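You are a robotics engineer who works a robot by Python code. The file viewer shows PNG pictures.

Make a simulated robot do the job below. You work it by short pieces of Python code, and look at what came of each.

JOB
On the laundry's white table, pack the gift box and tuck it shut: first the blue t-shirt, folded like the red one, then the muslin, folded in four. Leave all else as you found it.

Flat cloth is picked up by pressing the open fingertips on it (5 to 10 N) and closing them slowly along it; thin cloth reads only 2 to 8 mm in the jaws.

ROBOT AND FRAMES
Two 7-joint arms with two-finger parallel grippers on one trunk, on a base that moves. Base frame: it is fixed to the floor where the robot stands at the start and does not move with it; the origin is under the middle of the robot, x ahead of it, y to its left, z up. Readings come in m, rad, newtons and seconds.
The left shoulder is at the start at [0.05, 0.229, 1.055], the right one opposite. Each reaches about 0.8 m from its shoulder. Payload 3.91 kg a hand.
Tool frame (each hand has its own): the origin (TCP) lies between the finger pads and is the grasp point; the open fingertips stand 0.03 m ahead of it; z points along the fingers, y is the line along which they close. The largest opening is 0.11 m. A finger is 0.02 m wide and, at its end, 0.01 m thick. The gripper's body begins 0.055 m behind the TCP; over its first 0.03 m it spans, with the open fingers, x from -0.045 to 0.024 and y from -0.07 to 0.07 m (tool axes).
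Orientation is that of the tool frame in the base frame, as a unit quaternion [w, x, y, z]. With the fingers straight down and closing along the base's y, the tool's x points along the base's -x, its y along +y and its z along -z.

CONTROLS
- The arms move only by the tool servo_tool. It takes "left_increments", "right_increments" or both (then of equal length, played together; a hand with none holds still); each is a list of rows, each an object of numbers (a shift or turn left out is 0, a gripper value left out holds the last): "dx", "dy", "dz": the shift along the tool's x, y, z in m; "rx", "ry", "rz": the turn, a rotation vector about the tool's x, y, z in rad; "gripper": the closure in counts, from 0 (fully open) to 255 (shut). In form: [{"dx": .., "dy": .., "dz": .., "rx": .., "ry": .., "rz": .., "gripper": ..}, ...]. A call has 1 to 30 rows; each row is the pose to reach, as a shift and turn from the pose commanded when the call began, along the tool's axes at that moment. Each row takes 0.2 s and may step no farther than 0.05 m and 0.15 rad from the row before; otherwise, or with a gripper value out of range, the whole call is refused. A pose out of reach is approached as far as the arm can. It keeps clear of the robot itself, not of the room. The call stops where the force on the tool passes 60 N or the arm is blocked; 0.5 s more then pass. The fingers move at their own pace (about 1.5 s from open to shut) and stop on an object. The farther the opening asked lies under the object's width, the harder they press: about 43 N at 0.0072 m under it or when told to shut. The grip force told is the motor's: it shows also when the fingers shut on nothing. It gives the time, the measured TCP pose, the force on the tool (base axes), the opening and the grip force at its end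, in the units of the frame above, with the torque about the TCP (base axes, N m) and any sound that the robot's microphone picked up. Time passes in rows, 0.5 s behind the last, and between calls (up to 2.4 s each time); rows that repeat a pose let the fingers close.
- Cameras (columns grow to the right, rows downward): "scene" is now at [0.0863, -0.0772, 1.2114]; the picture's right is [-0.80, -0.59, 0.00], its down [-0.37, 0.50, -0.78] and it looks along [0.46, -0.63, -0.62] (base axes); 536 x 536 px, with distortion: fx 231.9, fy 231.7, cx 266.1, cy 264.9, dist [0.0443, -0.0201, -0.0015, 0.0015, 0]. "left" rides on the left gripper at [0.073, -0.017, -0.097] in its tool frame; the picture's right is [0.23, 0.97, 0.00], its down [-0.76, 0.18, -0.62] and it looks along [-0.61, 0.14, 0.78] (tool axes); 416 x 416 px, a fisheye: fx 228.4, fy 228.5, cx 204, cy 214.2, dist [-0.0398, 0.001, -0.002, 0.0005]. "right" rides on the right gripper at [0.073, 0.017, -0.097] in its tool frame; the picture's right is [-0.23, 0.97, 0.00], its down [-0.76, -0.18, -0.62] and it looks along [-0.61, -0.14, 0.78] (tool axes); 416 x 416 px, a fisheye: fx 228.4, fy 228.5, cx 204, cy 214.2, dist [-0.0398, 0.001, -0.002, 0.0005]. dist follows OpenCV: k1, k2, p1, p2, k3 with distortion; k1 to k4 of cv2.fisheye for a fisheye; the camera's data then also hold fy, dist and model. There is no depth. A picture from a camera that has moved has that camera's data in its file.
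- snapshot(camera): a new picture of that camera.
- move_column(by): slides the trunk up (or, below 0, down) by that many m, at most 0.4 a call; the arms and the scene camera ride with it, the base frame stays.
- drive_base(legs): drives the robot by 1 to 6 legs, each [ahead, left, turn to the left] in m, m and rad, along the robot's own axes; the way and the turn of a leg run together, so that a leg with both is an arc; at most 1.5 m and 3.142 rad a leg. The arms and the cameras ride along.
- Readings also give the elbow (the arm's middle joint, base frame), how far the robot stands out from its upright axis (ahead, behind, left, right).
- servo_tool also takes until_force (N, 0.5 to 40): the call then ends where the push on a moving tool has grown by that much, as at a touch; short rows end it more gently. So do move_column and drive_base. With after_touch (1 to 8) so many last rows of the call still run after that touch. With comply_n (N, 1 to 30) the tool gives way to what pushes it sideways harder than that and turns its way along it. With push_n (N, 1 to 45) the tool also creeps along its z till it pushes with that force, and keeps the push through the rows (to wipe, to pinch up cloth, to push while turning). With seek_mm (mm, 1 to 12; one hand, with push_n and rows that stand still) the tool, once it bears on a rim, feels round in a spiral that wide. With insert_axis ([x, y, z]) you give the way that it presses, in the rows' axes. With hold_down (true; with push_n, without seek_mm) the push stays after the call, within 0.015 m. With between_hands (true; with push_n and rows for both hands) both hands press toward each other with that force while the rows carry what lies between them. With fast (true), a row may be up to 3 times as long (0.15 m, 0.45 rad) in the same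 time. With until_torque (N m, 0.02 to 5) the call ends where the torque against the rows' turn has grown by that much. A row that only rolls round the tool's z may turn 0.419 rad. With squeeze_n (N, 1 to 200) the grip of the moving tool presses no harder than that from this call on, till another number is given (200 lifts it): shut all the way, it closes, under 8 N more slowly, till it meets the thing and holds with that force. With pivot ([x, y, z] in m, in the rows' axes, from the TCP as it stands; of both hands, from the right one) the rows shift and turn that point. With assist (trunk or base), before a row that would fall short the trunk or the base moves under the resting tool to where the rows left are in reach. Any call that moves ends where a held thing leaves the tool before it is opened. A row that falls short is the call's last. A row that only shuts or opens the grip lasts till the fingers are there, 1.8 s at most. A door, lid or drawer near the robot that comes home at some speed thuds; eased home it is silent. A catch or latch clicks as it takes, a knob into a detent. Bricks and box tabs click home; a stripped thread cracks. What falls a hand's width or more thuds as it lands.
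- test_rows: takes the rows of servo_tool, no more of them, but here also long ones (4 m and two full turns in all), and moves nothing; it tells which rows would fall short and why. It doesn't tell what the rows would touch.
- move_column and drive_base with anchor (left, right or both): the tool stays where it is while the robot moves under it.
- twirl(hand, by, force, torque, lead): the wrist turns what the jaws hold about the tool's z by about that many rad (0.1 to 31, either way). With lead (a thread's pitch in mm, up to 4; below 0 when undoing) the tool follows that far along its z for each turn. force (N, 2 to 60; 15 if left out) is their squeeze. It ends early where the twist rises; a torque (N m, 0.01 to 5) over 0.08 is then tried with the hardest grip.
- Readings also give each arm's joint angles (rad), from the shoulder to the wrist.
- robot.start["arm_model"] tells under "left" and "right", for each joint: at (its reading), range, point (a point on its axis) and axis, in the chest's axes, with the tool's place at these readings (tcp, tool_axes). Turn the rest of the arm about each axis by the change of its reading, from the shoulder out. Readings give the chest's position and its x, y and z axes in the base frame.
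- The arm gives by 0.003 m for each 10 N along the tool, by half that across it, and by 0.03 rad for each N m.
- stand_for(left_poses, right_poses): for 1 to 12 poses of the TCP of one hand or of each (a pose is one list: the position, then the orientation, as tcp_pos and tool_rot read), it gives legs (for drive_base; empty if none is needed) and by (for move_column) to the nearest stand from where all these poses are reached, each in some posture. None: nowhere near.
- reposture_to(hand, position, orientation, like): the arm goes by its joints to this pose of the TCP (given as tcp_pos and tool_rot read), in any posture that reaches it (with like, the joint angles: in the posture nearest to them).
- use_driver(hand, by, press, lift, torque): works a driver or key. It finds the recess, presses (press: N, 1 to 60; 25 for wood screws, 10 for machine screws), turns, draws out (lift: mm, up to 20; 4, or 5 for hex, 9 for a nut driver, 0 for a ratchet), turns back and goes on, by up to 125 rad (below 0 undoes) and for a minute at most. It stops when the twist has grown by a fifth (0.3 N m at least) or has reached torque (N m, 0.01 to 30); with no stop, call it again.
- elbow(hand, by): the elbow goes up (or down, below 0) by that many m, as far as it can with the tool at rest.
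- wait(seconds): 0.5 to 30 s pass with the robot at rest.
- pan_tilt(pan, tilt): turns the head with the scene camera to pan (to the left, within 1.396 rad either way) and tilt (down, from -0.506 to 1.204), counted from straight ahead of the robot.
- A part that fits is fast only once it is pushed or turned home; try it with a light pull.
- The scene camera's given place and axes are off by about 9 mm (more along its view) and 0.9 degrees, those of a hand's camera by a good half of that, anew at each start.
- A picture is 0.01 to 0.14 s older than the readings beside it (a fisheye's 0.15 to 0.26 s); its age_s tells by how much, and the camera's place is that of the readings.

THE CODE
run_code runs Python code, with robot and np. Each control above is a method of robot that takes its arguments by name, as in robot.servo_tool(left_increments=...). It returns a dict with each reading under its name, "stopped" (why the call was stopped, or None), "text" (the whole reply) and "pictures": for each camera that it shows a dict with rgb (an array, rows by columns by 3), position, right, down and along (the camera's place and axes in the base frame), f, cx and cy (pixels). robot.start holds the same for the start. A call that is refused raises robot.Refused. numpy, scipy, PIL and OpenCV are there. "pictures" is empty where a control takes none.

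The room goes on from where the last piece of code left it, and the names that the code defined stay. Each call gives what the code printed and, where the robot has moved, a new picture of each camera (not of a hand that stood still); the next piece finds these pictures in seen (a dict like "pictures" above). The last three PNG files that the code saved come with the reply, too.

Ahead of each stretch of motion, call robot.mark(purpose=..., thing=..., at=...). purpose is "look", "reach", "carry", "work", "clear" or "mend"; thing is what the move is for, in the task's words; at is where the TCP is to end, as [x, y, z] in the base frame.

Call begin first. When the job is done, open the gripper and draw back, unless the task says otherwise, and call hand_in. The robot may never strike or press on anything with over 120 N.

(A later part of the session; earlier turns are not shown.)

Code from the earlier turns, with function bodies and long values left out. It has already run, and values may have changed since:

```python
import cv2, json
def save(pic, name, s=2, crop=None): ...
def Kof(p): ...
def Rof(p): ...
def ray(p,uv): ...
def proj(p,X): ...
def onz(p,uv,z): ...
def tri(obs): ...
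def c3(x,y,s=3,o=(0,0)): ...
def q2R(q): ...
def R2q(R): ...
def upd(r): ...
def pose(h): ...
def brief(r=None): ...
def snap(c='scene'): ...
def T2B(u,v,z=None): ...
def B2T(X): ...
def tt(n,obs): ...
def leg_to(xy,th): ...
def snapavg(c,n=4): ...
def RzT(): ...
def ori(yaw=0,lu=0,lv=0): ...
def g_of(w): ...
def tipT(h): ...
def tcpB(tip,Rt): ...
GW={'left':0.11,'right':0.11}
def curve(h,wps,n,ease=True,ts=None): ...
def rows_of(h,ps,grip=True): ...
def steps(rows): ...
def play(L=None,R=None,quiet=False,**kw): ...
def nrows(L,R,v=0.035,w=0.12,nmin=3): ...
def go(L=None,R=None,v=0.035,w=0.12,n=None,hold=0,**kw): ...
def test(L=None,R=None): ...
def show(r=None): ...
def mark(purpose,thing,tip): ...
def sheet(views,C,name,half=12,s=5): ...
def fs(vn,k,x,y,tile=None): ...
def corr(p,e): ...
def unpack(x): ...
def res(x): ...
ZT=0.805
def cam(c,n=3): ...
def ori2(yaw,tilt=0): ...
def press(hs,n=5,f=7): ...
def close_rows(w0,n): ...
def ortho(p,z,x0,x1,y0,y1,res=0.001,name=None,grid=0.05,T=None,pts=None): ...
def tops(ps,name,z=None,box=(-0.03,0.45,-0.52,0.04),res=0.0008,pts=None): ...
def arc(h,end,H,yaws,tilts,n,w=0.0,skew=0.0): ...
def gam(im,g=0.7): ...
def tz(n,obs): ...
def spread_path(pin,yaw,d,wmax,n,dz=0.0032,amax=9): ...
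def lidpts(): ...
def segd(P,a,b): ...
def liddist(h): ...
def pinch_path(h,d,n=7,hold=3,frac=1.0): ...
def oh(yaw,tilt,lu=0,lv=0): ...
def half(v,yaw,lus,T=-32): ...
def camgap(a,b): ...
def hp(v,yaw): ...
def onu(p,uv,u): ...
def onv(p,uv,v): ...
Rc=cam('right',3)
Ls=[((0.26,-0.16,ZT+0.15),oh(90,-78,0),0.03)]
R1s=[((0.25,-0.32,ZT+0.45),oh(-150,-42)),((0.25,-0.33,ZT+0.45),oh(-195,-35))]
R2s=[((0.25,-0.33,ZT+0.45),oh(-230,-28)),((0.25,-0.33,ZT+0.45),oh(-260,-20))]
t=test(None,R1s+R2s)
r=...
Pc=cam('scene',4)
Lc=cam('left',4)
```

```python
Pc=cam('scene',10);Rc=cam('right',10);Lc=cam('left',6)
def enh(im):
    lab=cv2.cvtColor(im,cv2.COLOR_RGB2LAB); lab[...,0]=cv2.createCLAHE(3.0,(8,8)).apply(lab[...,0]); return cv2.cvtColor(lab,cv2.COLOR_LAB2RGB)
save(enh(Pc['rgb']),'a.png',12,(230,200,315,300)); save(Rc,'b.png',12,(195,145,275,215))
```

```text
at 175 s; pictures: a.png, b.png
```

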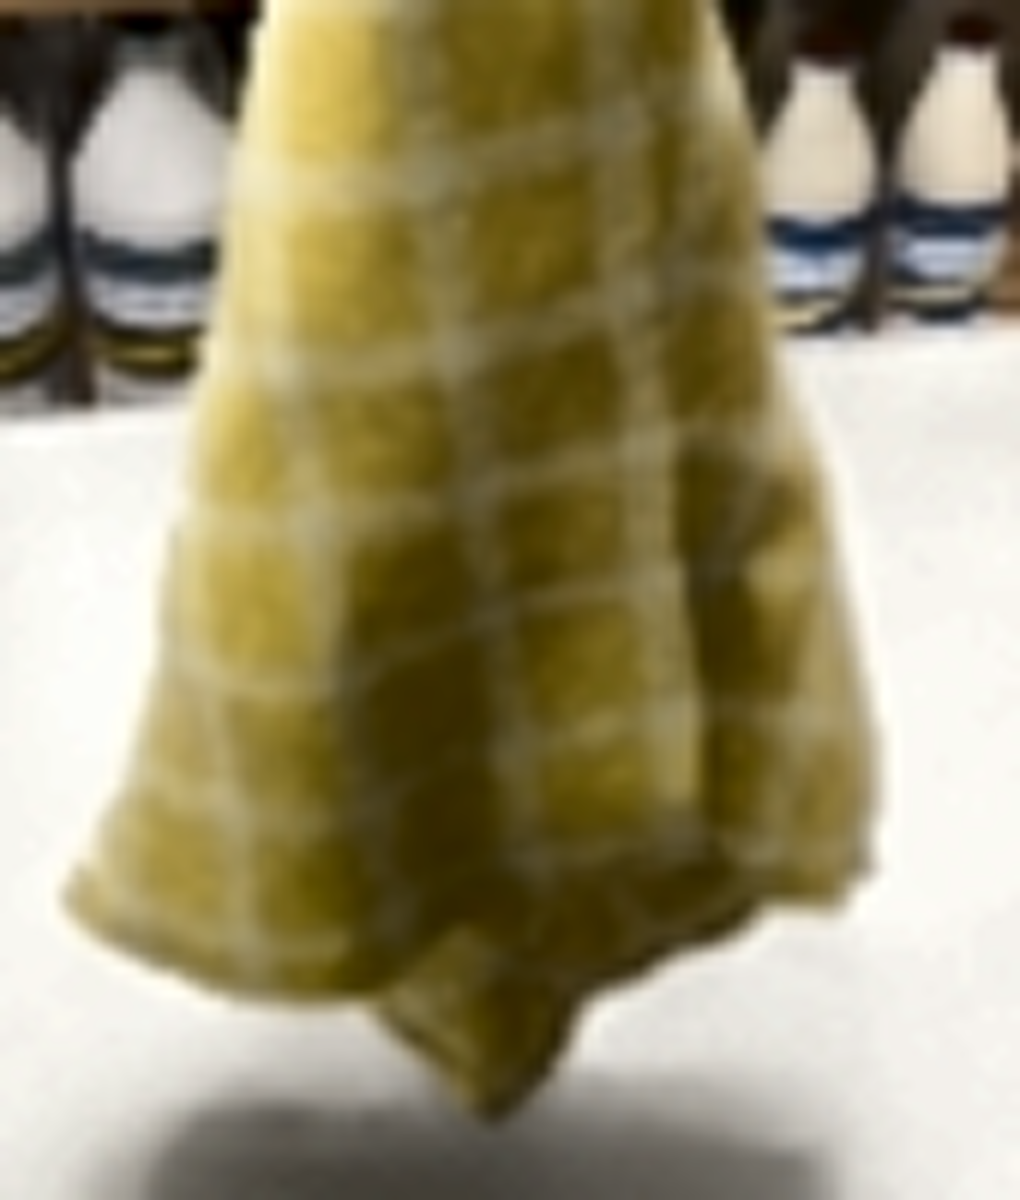

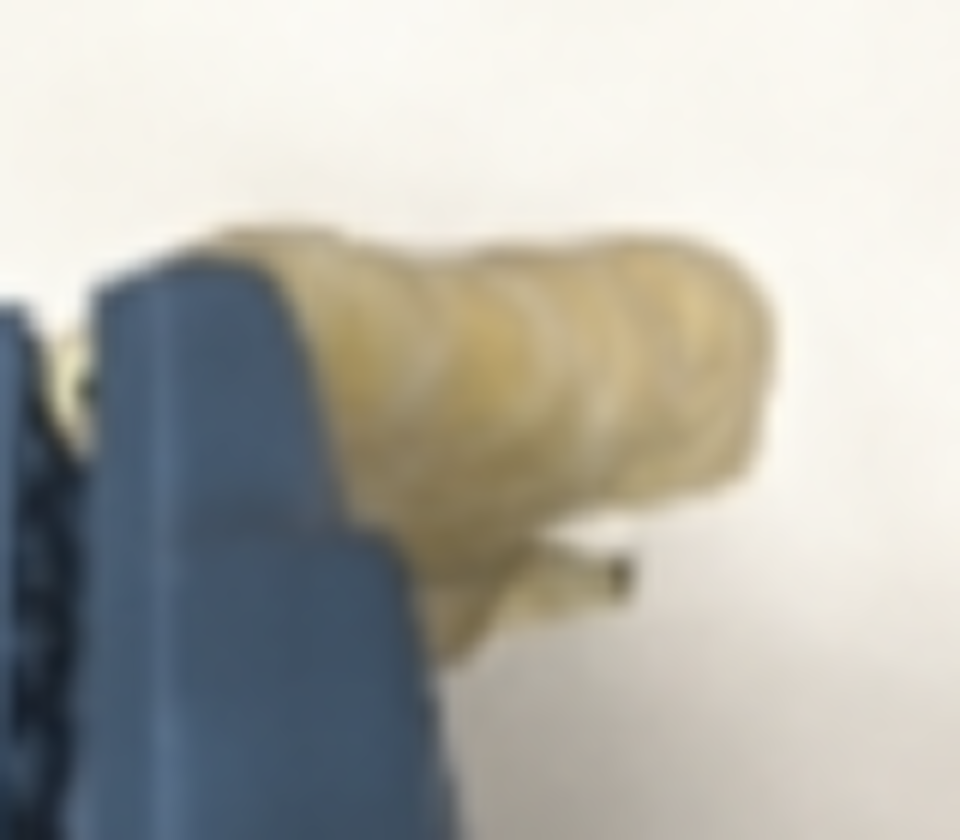

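```python
o5=(230,200)
D3=tz('D',[(Pc,c3(705,858,12,o5)),(Rc,c3(637,580,12,(195,145)))])
tz('C',[(Pc,c3(490,1122,12,o5)),(Lc,c3(483,662,4,(60,0)))])
tz('left bend',[(Pc,c3(62,900,12,o5)),(Lc,c3(520,605,4,(60,0)))])
print(tipT('right')[0])
for tl in (0,-10,-20):
    Rs=[((0.245,-0.33,ZT+0.45),oh(-150,-35)),((0.23,-0.33,ZT+0.45),oh(-90,-30)),((0.21,-0.33,ZT+0.45),oh(-50,tl-8)),((0.20,-0.33,ZT+0.45),oh(-15,tl))]
    t=test(None,Rs)
```

```text
D [ 0.2301 -0.3704  0.1567] [0.0021, 0.0021]
C [ 0.2807 -0.3367  0.0224] [0.0016, 0.0016]
left bend [ 0.2743 -0.246   0.1172] [0.0021, 0.0021]
[ 0.2502 -0.3302  1.2552]
every row is in reach
every row is in reach
every row is in reach
at 175 s; pictures: scene
```

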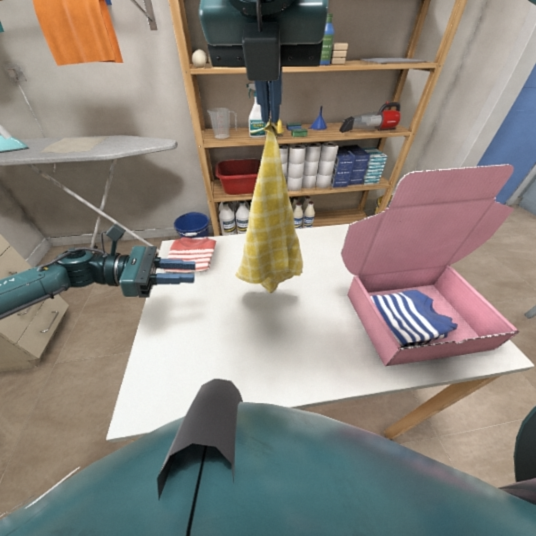

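```python
def oL(az,pitch=0):
    "fingers level, pointing along azimuth az (deg), camera on top; pitch + is down"
    return ori2(az+180,-(90-pitch))
print(oL(-35)[:,2],oL(-35)[:,0])
Rs=[((0.275,-0.335,ZT+0.45),oh(-235,-25)),((0.29,-0.34,ZT+0.45),oh(-272,-15))]
Ls=[((0.21,-0.20,ZT+0.165),oL(-62,5),0.026),((0.175,-0.262,ZT+0.172),oL(-40,3),0.026)]
t=test(Ls+[((0.26,-0.33,ZT+0.172),oL(-40,3),0.026)],Rs+Rs[-1:])
if 'every row' in t['text']:
    mark("reach","a second corner of the muslin",(0.26,-0.33,ZT+0.15))
    r=go(Ls,Rs,0.025,0.1)
Pc=cam('scene',6);Lc=cam('left',4);Rc=cam('right',6)
save(enh(Lc['rgb']),'a.png',4,(60,0,360,260));save(enh(Pc['rgb']),'b.png',7,(190,170,330,330)); save(Rc,'c.png',8,(130,110,290,240))
```

```text
[ 0.8192 -0.5736 -0.    ] [ 0. -0.  1.]
every row is in reach
t 179.3 stopped None chest z 1.1851
  left tip [ 0.1753 -0.2623  0.977 ] z [ 0.77 -0.64 -0.05] F(T) [-0.   0.3  0.6] w 0.026 gf 0.1 elb [-0.13  0.14  0.92] q [ 0.18  0.59 -0.92  2.26 -0.42 -0.52 -2.25]
  right tip [ 0.2899 -0.3399  1.2544] z [-0.01 -0.26 -0.97] F(T) [-0.1  0.4 -0.1] w 0.0017 gf 13.2 elb [ 0.06 -0.44  1.37] q [ 2.23 -0.08 -2.02  0.59 -1.04  2.02  2.15]
  >> left joints allow a turn about the tool's z of: [2.094, -2.269]
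  >> right joints allow a turn about the tool's z of: [0.873, -5.061]
at 179 s; pictures: scene, right, left, a.png, b.png, c.png
```

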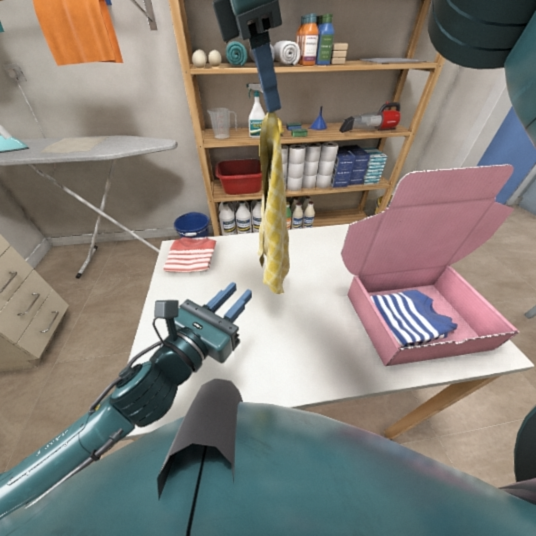

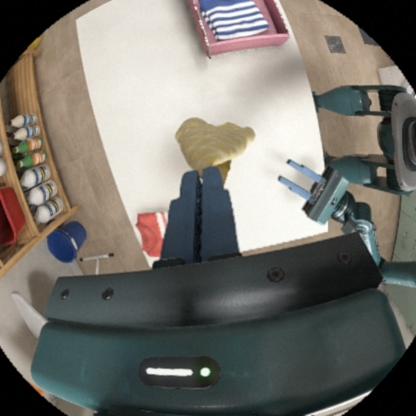

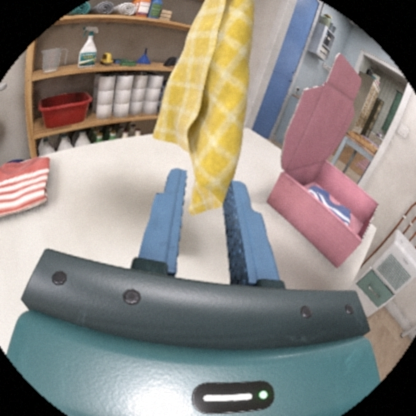

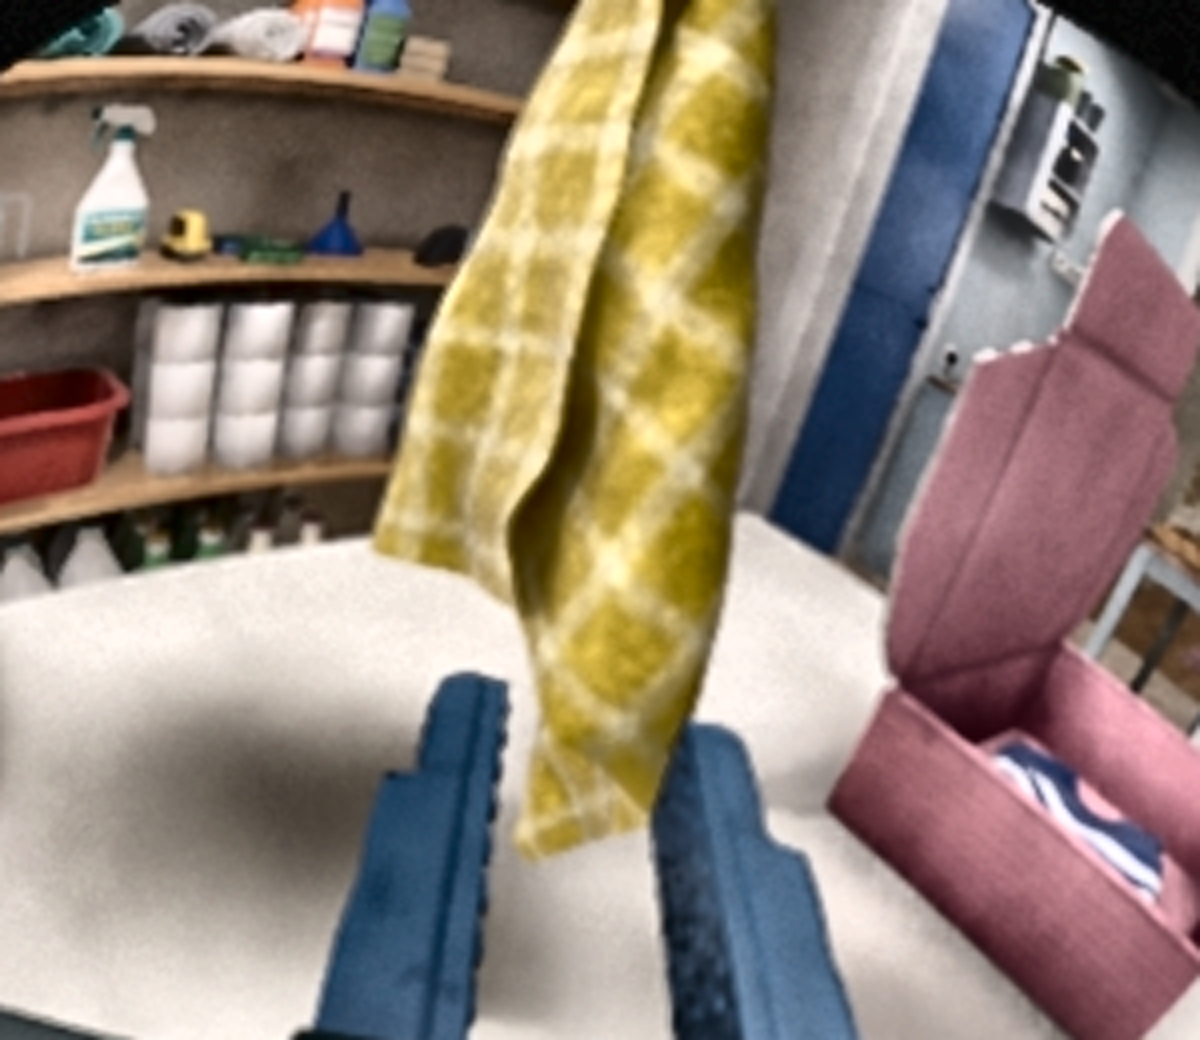

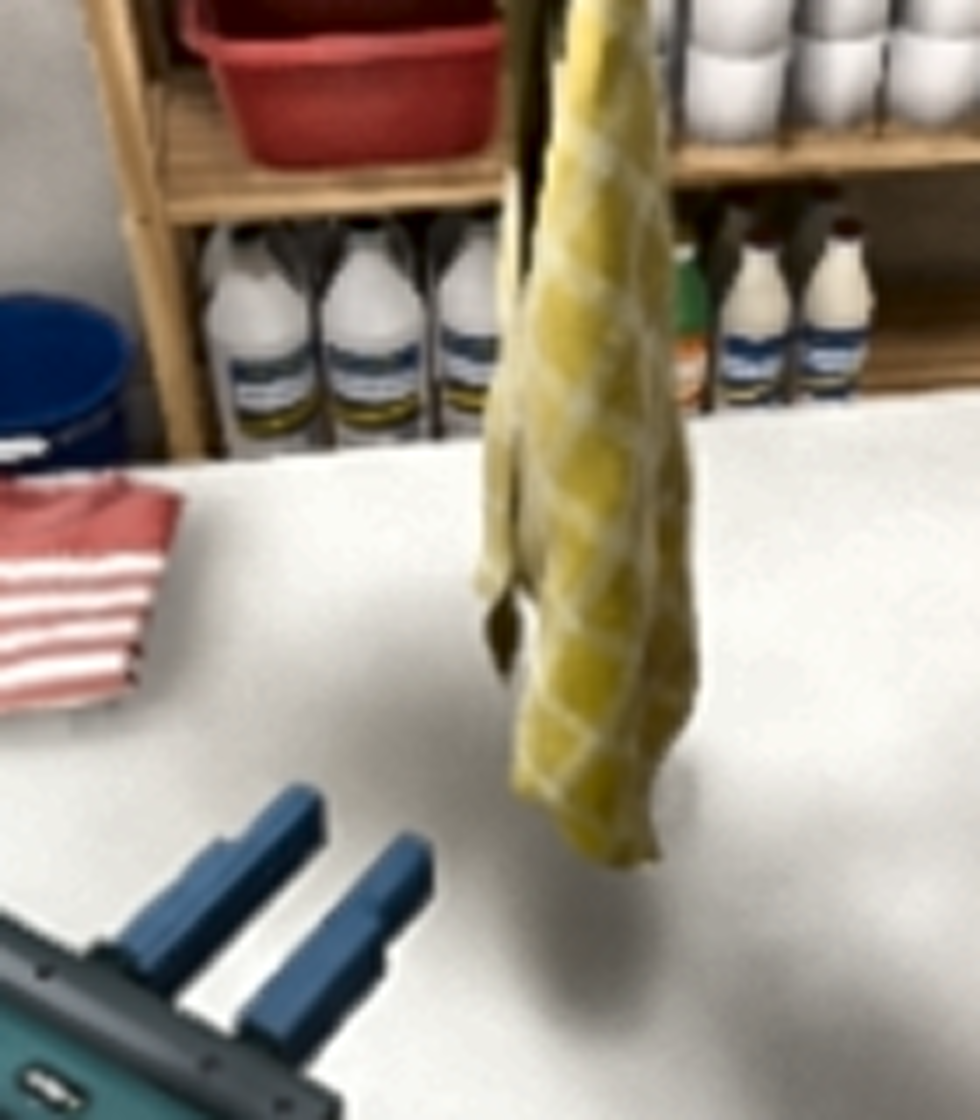

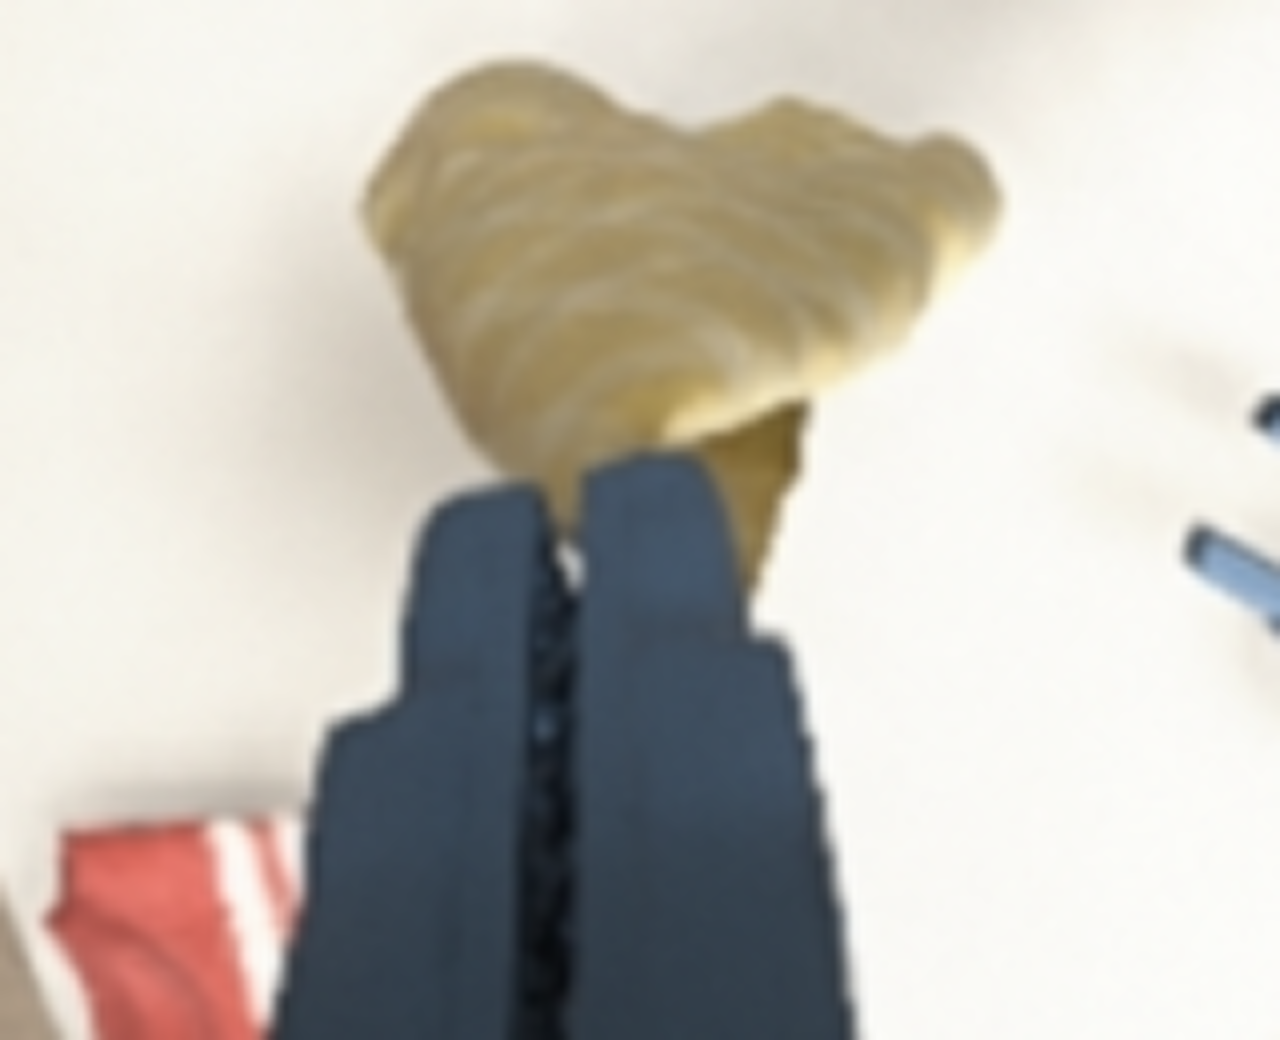

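```python
oa=(60,0);ob=(190,170)
D3=tz('D',[(Lc,c3(520,610,4,oa)),(Pc,c3(506,682,7,ob))])
tz('D3',[(Lc,c3(520,610,4,oa)),(Pc,c3(506,682,7,ob)),(Rc,c3(810,400,8,(130,110)))])
tz('kink',[(Lc,c3(511,525,4,oa)),(Pc,c3(487,615,7,ob))])
tz('edge',[(Lc,c3(553,450,4,oa)),(Pc,c3(512,560,7,ob))])
tz('lobe tip',[(Lc,c3(522,850,4,oa)),(Pc,c3(513,790,7,ob))])
print(onz(Lc,c3(520,610,4,oa),ZT+0.157)[0], B2T(onz(Lc,c3(520,610,4,oa),ZT+0.157)[0]))
save(Lc,'a.png',10,(150,90,250,200))
```

```text
D [ 0.2568 -0.3127  0.1497] [0.0024, 0.0024]
D3 [ 0.2585 -0.3064  0.1516] [0.0078, 0.0056, 0.0124]
kink [ 0.2641 -0.3086  0.1725] [0.0035, 0.0035]
edge [ 0.266  -0.3177  0.1928] [0.0038, 0.0038]
lobe tip [ 0.2397 -0.3114  0.0961] [0.0149, 0.0149]
[ 0.725  -0.1992  0.962 ] [ 0.2416 -0.3015  0.962 ]
at 179 s; pictures: a.png
```

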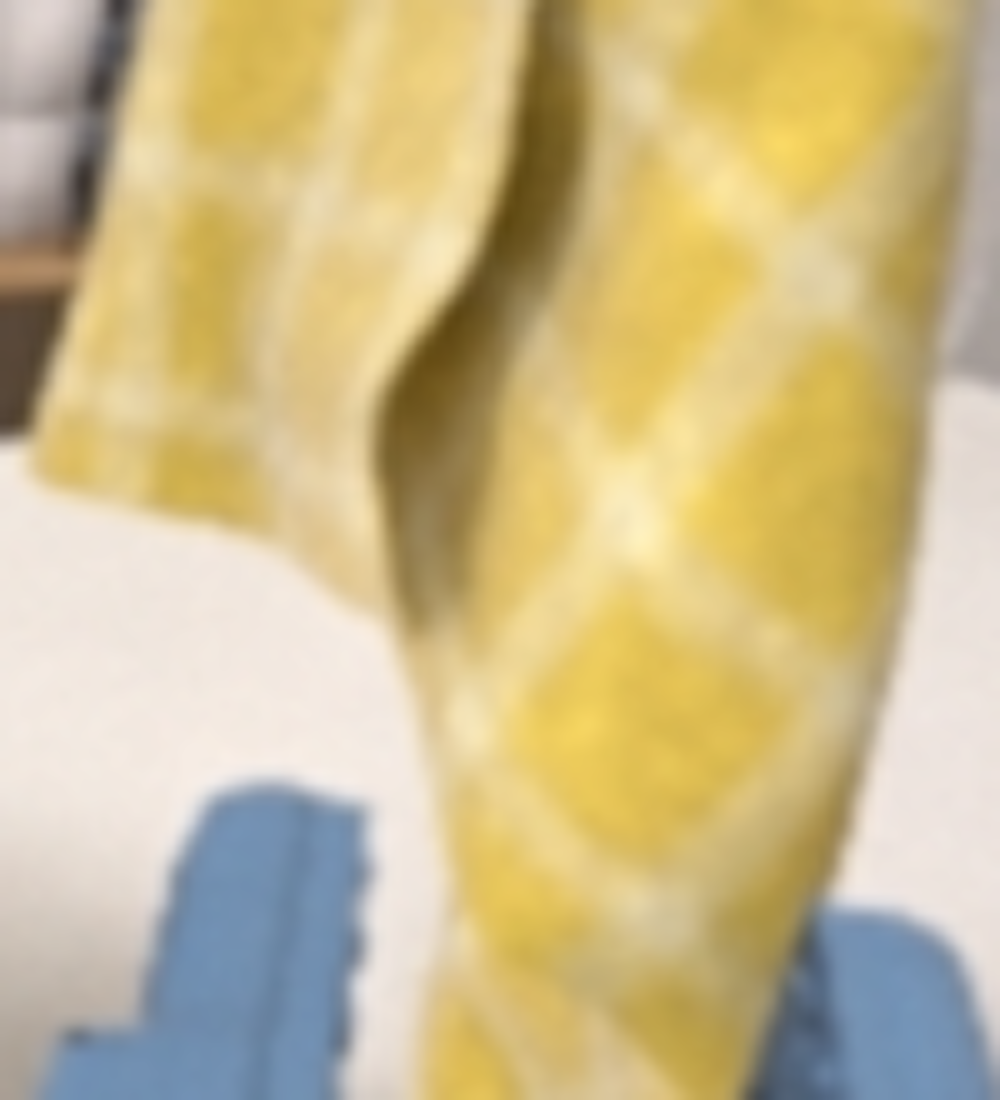

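```python
Ls=[((0.205,-0.288,ZT+0.168),oL(-24,2),0.022),((0.237,-0.300,ZT+0.165),oL(-17,0),0.022)]
t=test(Ls+[((0.28,-0.311,ZT+0.165),oL(-17,0),0.022)],None)
if 'every row' in t['text']: r=go(Ls,None,0.018,0.08)
Pc=cam('scene',6);Lc=cam('left',4);Rc=cam('right',6)
save(Lc,'a.png',6,(120,60,300,240));save(Pc,'b.png',10,(220,220,310,310)); save(Rc,'c.png',8,(130,110,290,240))
```

```text
every row is in reach
t 181.2 stopped None chest z 1.1857
  left tip [ 0.2366 -0.2998  0.97  ] z [ 0.96 -0.29 -0.  ] F(T) [-0.2  0.6  0.7] w 0.022 gf 0.2 elb [-0.15 -0.01  0.88] q [ 0.09  0.08 -0.87  1.95 -0.96 -0.71 -2.17]
  right tip [ 0.2901 -0.34    1.2546] z [-0.01 -0.26 -0.97] F(T) [ 0.1 -0.1 -0.1] w 0.0017 gf 13.1 elb [ 0.06 -0.44  1.37] q [ 2.23 -0.07 -2.01  0.6  -1.04  2.02  2.15]
  >> left joints allow a turn about the tool's z of: [2.443, 0.0]
at 181 s; pictures: scene, left, a.png, b.png, c.png
```

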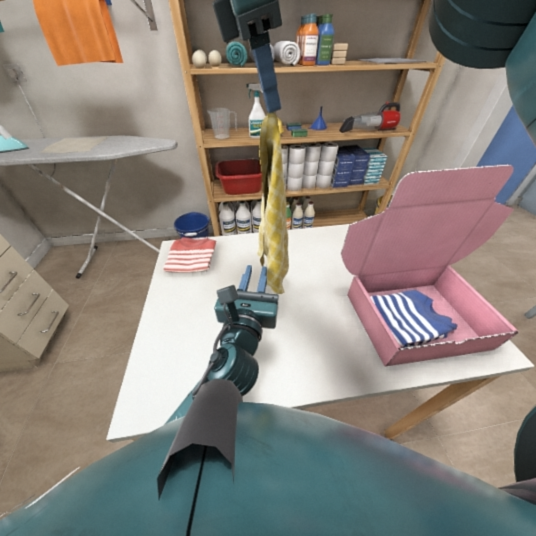

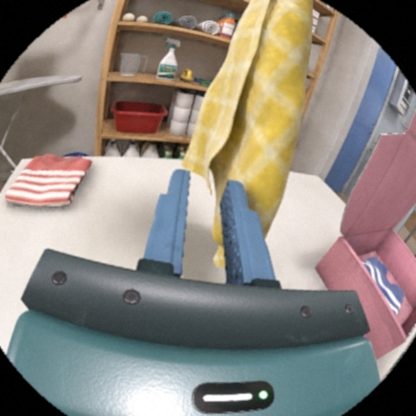

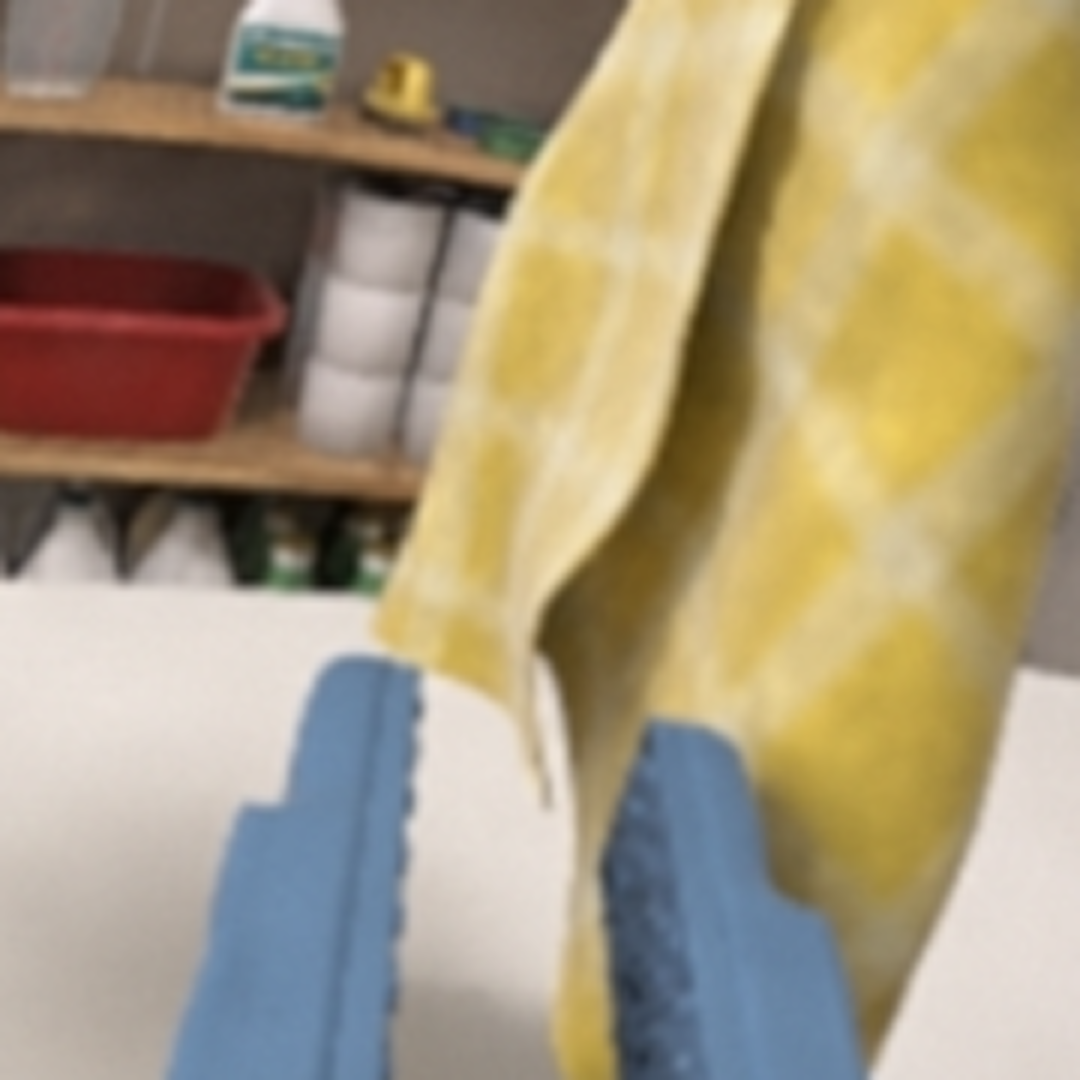

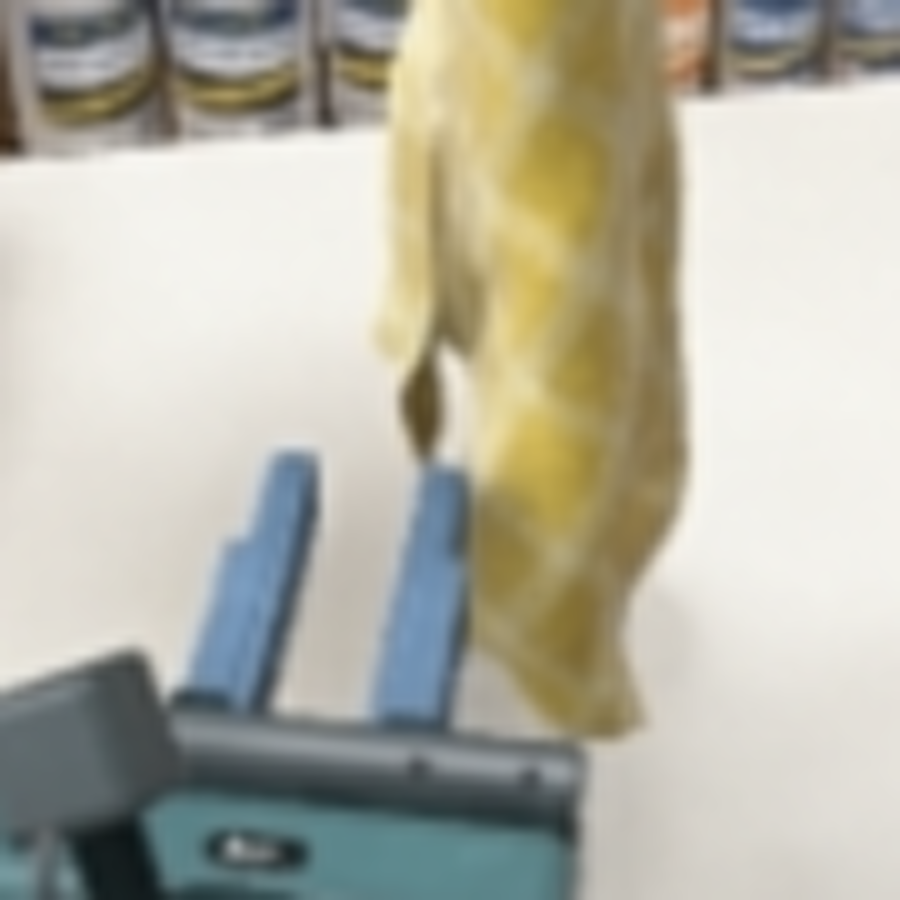

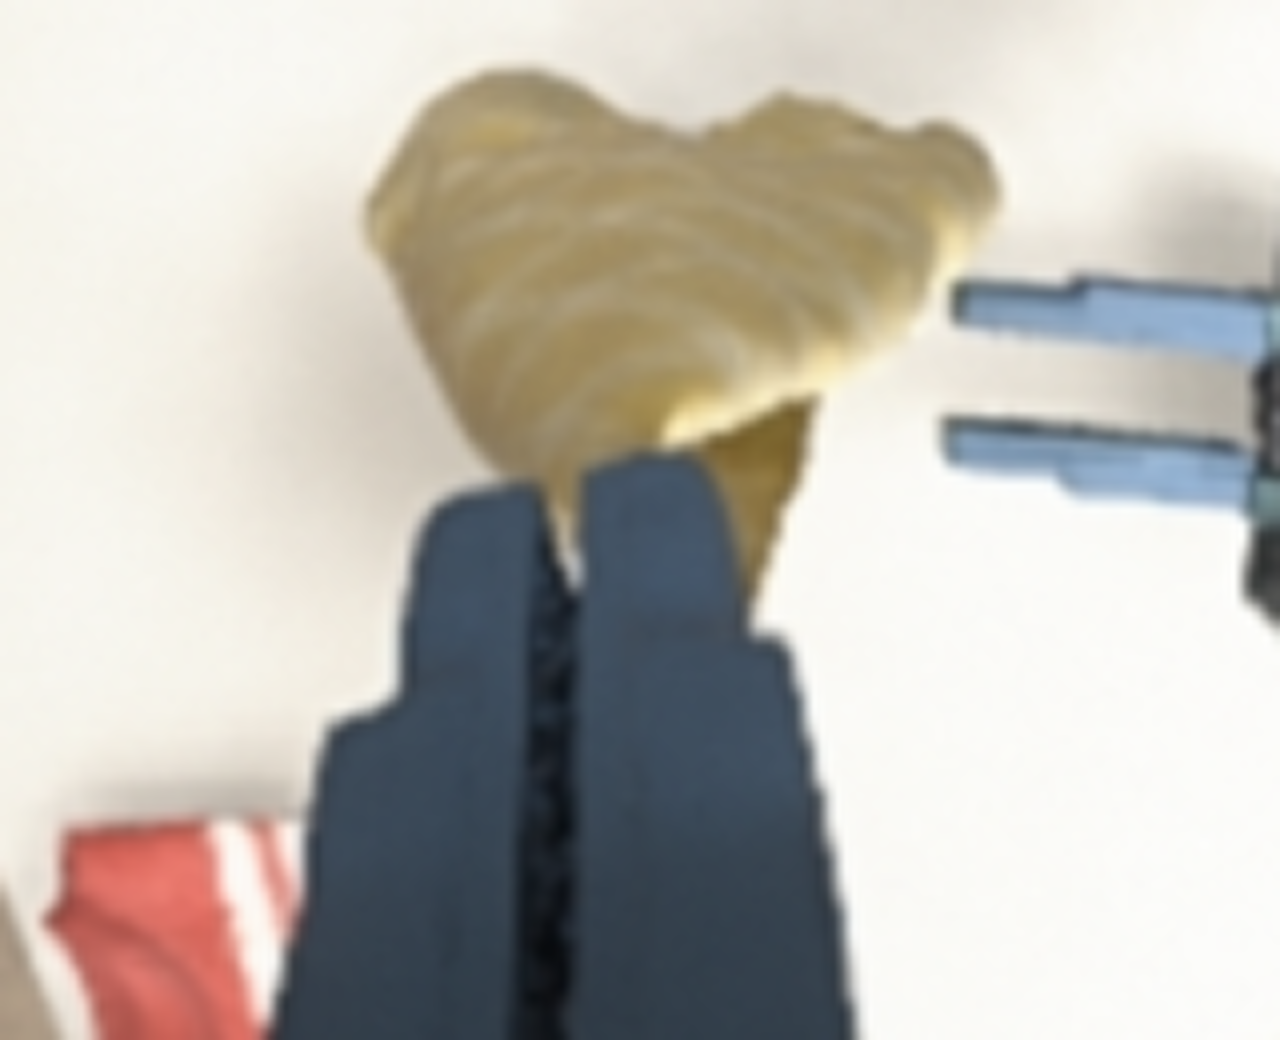

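```python
oc=(130,110)
tL,RL=tipT('left')
for nm,q in (('edge',(822,395)),('f1',(955,318)),('f2',(943,420))): print(nm,B2T(onz(Rc,c3(*q,8,oc),ZT+0.165)[0]))
for u in (0.257,0.262,0.267): print(onu(Lc,c3(548,805,6,(120,60)),u)-[0,0,ZT],onu(Lc,c3(535,630,6,(120,60)),u+0.003)-[0,0,ZT])
r=go([((0.262,-0.305,ZT+0.163),oL(-17,0)),((0.282,-0.310,ZT+0.163),oL(-17,0))],None,0.01,0.08)
Pc=cam('scene',4);Lc=cam('left',4);Rc=cam('right',4)
save(Lc,'a.png',6,(120,80,300,280));save(Pc,'b.png',10,(220,220,310,310)); save(Rc,'c.png',8,(130,110,290,240))
```

```text
edge [ 0.2622 -0.2986  0.97  ]
f1 [ 0.2272 -0.31    0.97  ]
f2 [ 0.2352 -0.2864  0.97  ]
[ 0.257  -0.3158  0.1454] [ 0.26   -0.3088  0.1695]
[ 0.262  -0.3184  0.1419] [ 0.265  -0.311   0.1669]
[ 0.267  -0.321   0.1383] [ 0.27   -0.3133  0.1644]
t 182.7 stopped None chest z 1.1857
  left tip [ 0.2821 -0.3099  0.9679] z [ 0.96 -0.29 -0.  ] F(T) [-0.2  0.5  0.8] w 0.022 gf 0.0 elb [-0.11 -0.02  0.89] q [ 0.21  0.04 -0.83  1.81 -0.91 -0.67 -2.15]
  right tip [ 0.2902 -0.3401  1.2546] z [-0.01 -0.26 -0.97] F(T) [0.2 0.1 0. ] w 0.0017 gf 13.0 elb [ 0.06 -0.44  1.37] q [ 2.23 -0.07 -2.01  0.6  -1.04  2.02  2.15]
  >> left joints allow a turn about the tool's z of: [2.443, 0.0]
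at 183 s; pictures: scene, left, a.png, b.png, c.png
```

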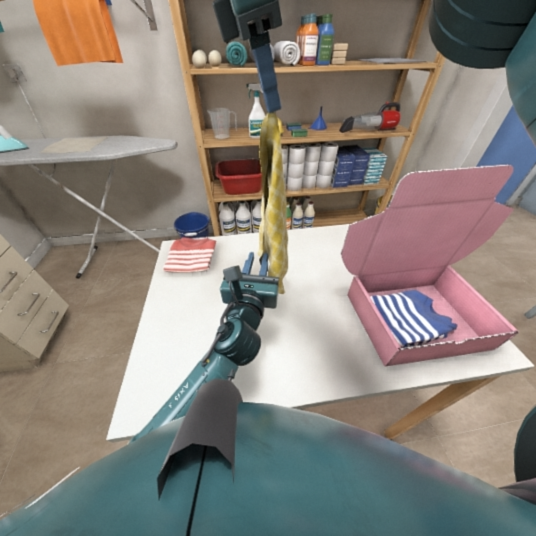

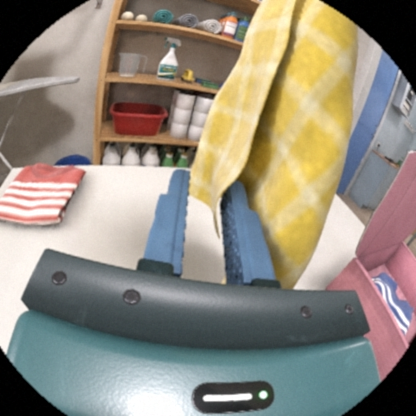

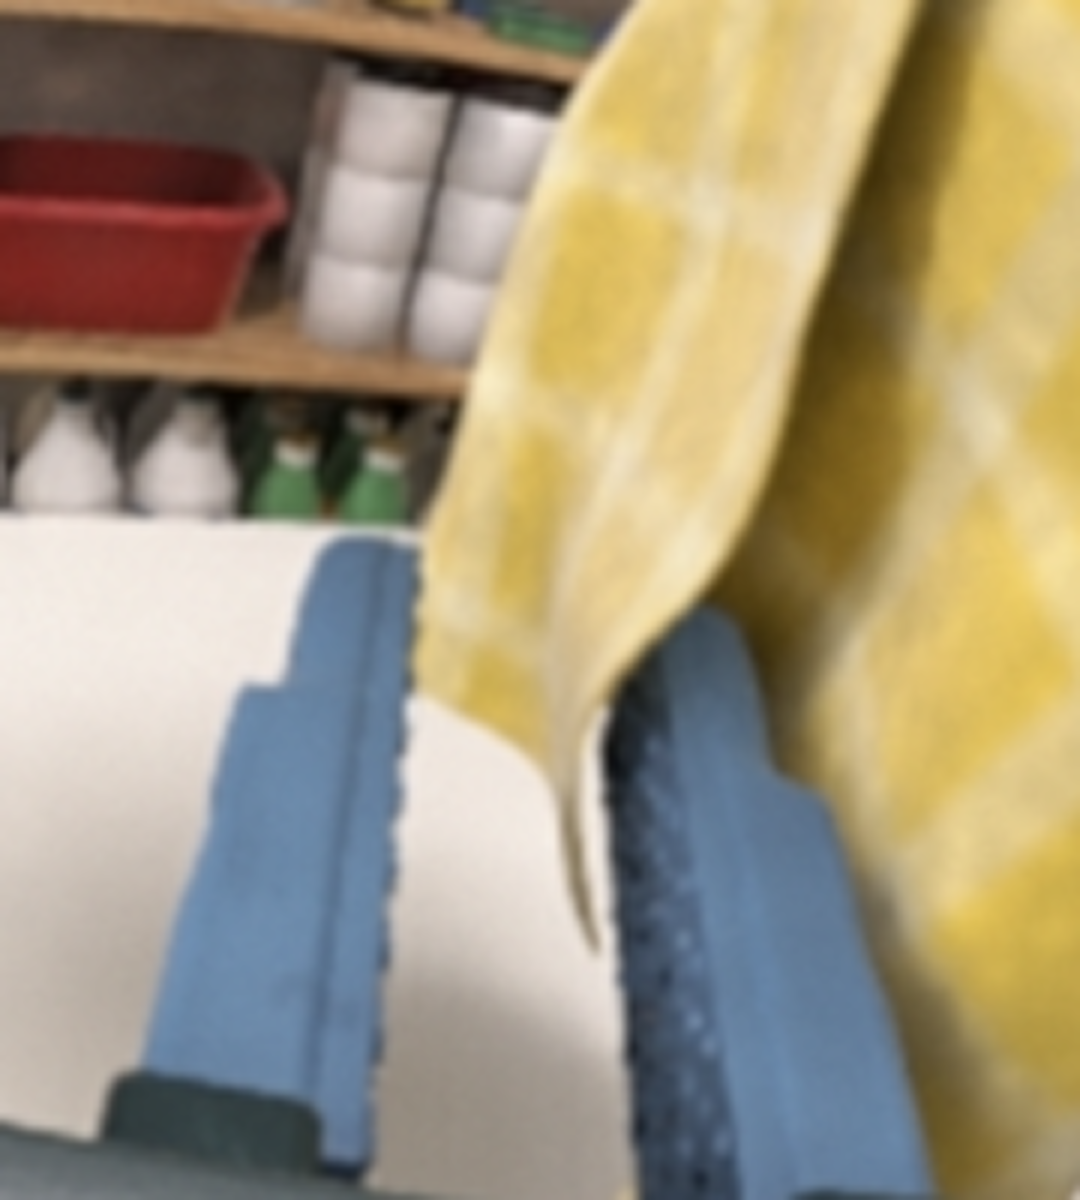

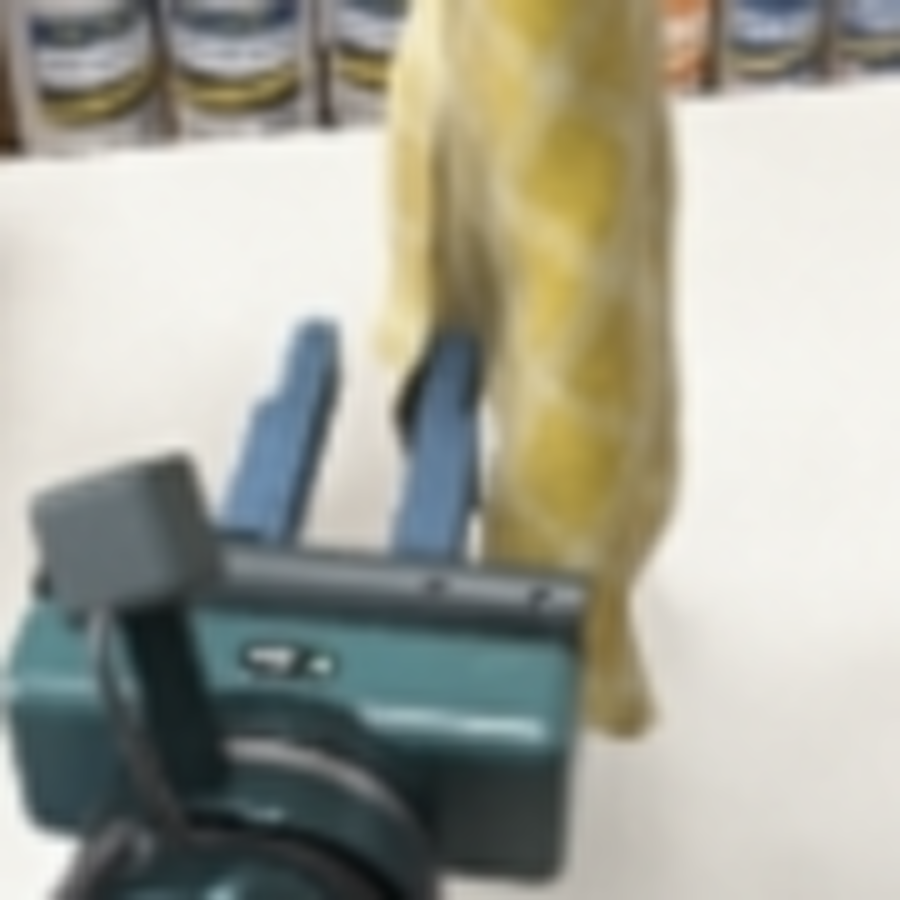

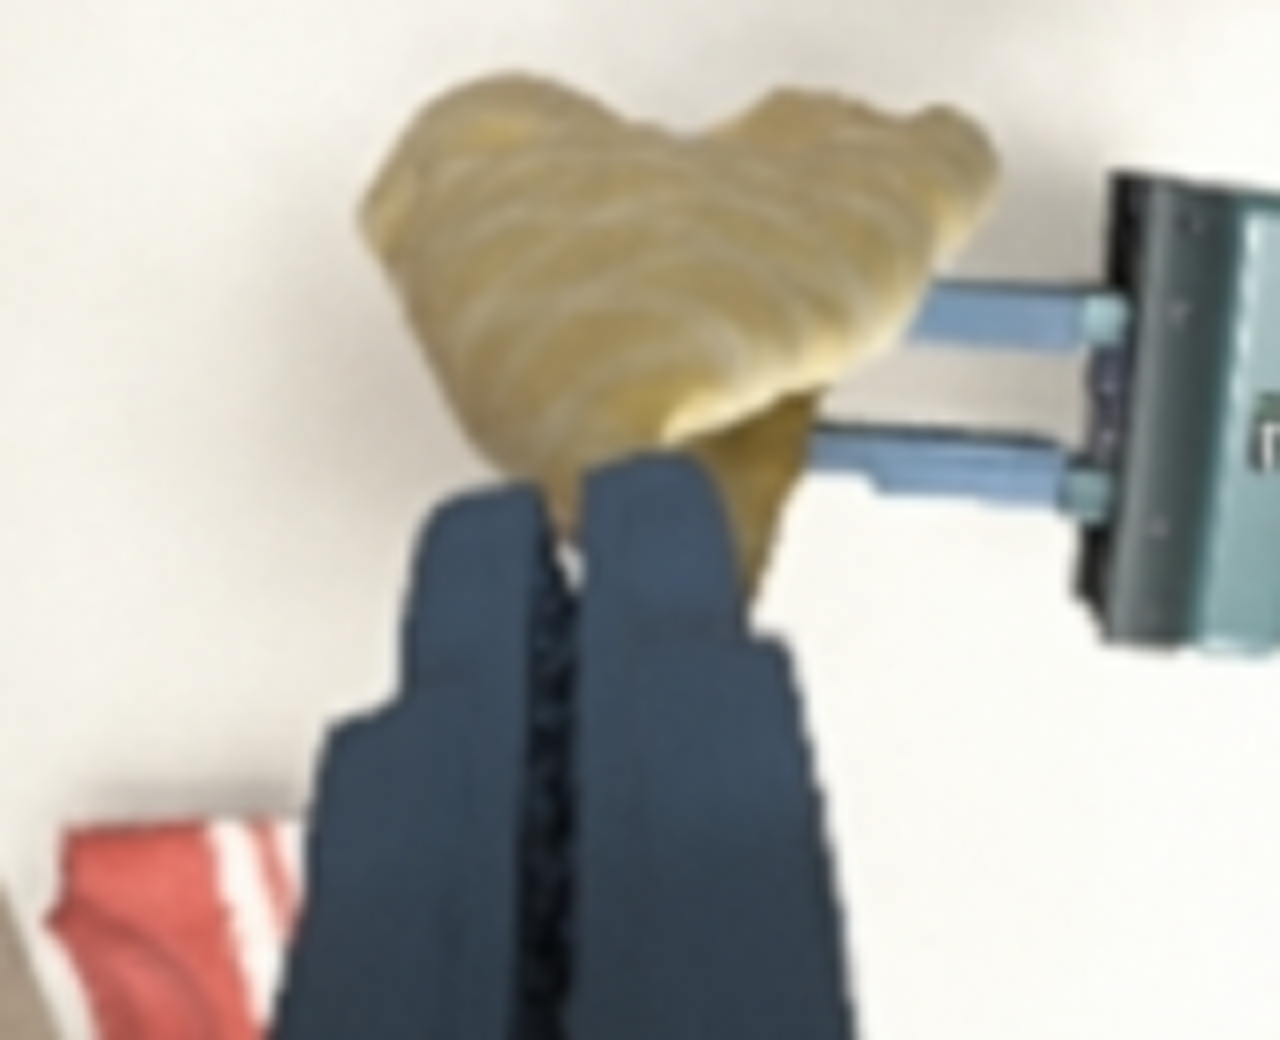

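```python
r=upd(robot.servo_tool(left_increments=[{'gripper':255}])); GW['left']=0.0; show()
save(cam('left',2),'a.png',5,(120,80,300,280))
Ls=[((0.29,-0.255,ZT+0.185),oh(135,-82)),((0.30,-0.17,ZT+0.235),oh(105,-62)),((0.31,-0.105,ZT+0.30),oh(92,-38)),((0.32,-0.075,ZT+0.36),oh(90,-22))]
Rs=[((0.295,-0.345,ZT+0.435),oh(-225,-20)),((0.30,-0.35,ZT+0.42),oh(-170,-25)),((0.31,-0.35,ZT+0.395),oh(-120,-28)),((0.32,-0.35,ZT+0.36),oh(-90,-28))]
n=30
cl=curve('left',Ls,n,ts=[0.28,0.55,0.8,1]);cr=curve('right',Rs,n,ts=[0.28,0.55,0.8,1])
print(steps(rows_of('left',cl)),steps(rows_of('right',cr)),np.round([np.linalg.norm(a[0]-b[0]) for a,b in zip(cl,cr)],3))
t=test(cl,cr)
```

```text
t 184.1 stopped None chest z 1.1857
  left tip [ 0.2827 -0.31    0.968 ] z [ 0.96 -0.29 -0.  ] F(T) [-0.3  0.5  0.8] w 0.0017 gf 42.8 elb [-0.11 -0.02  0.89] q [ 0.21  0.04 -0.83  1.8  -0.91 -0.67 -2.15]
  right tip [ 0.2902 -0.3401  1.2546] z [-0.01 -0.26 -0.97] F(T) [-0.   0.1  0.2] w 0.0017 gf 12.2 elb [ 0.06 -0.44  1.37] q [ 2.23 -0.07 -2.01  0.6  -1.04  2.02  2.15]
  >> left joints allow a turn about the tool's z of: [2.443, 0.0]
(np.float64(0.018666386902665442), np.float64(0.09940075484331949)) (np.float64(0.0057115059310132886), np.float64(0.15274381518110275)) [0.287 0.286 0.284 0.282 0.279 0.277 0.274 0.271 0.268 0.265 0.263 0.261
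 0.259 0.258 0.258 0.258 0.258 0.258 0.259 0.26  0.261 0.262 0.263 0.265
 0.266 0.268 0.27  0.271 0.273 0.275]
right hand would fall short: row 30 (row 30: joint 3, 6 at its end (1 is at the shoulder); short by 0.002 m and 2.391 rad; another posture of the arm reaches the last pose; with assist the robot looks for a place from which the rows are in reach)
at 185 s; pictures: scene, left, a.png
```

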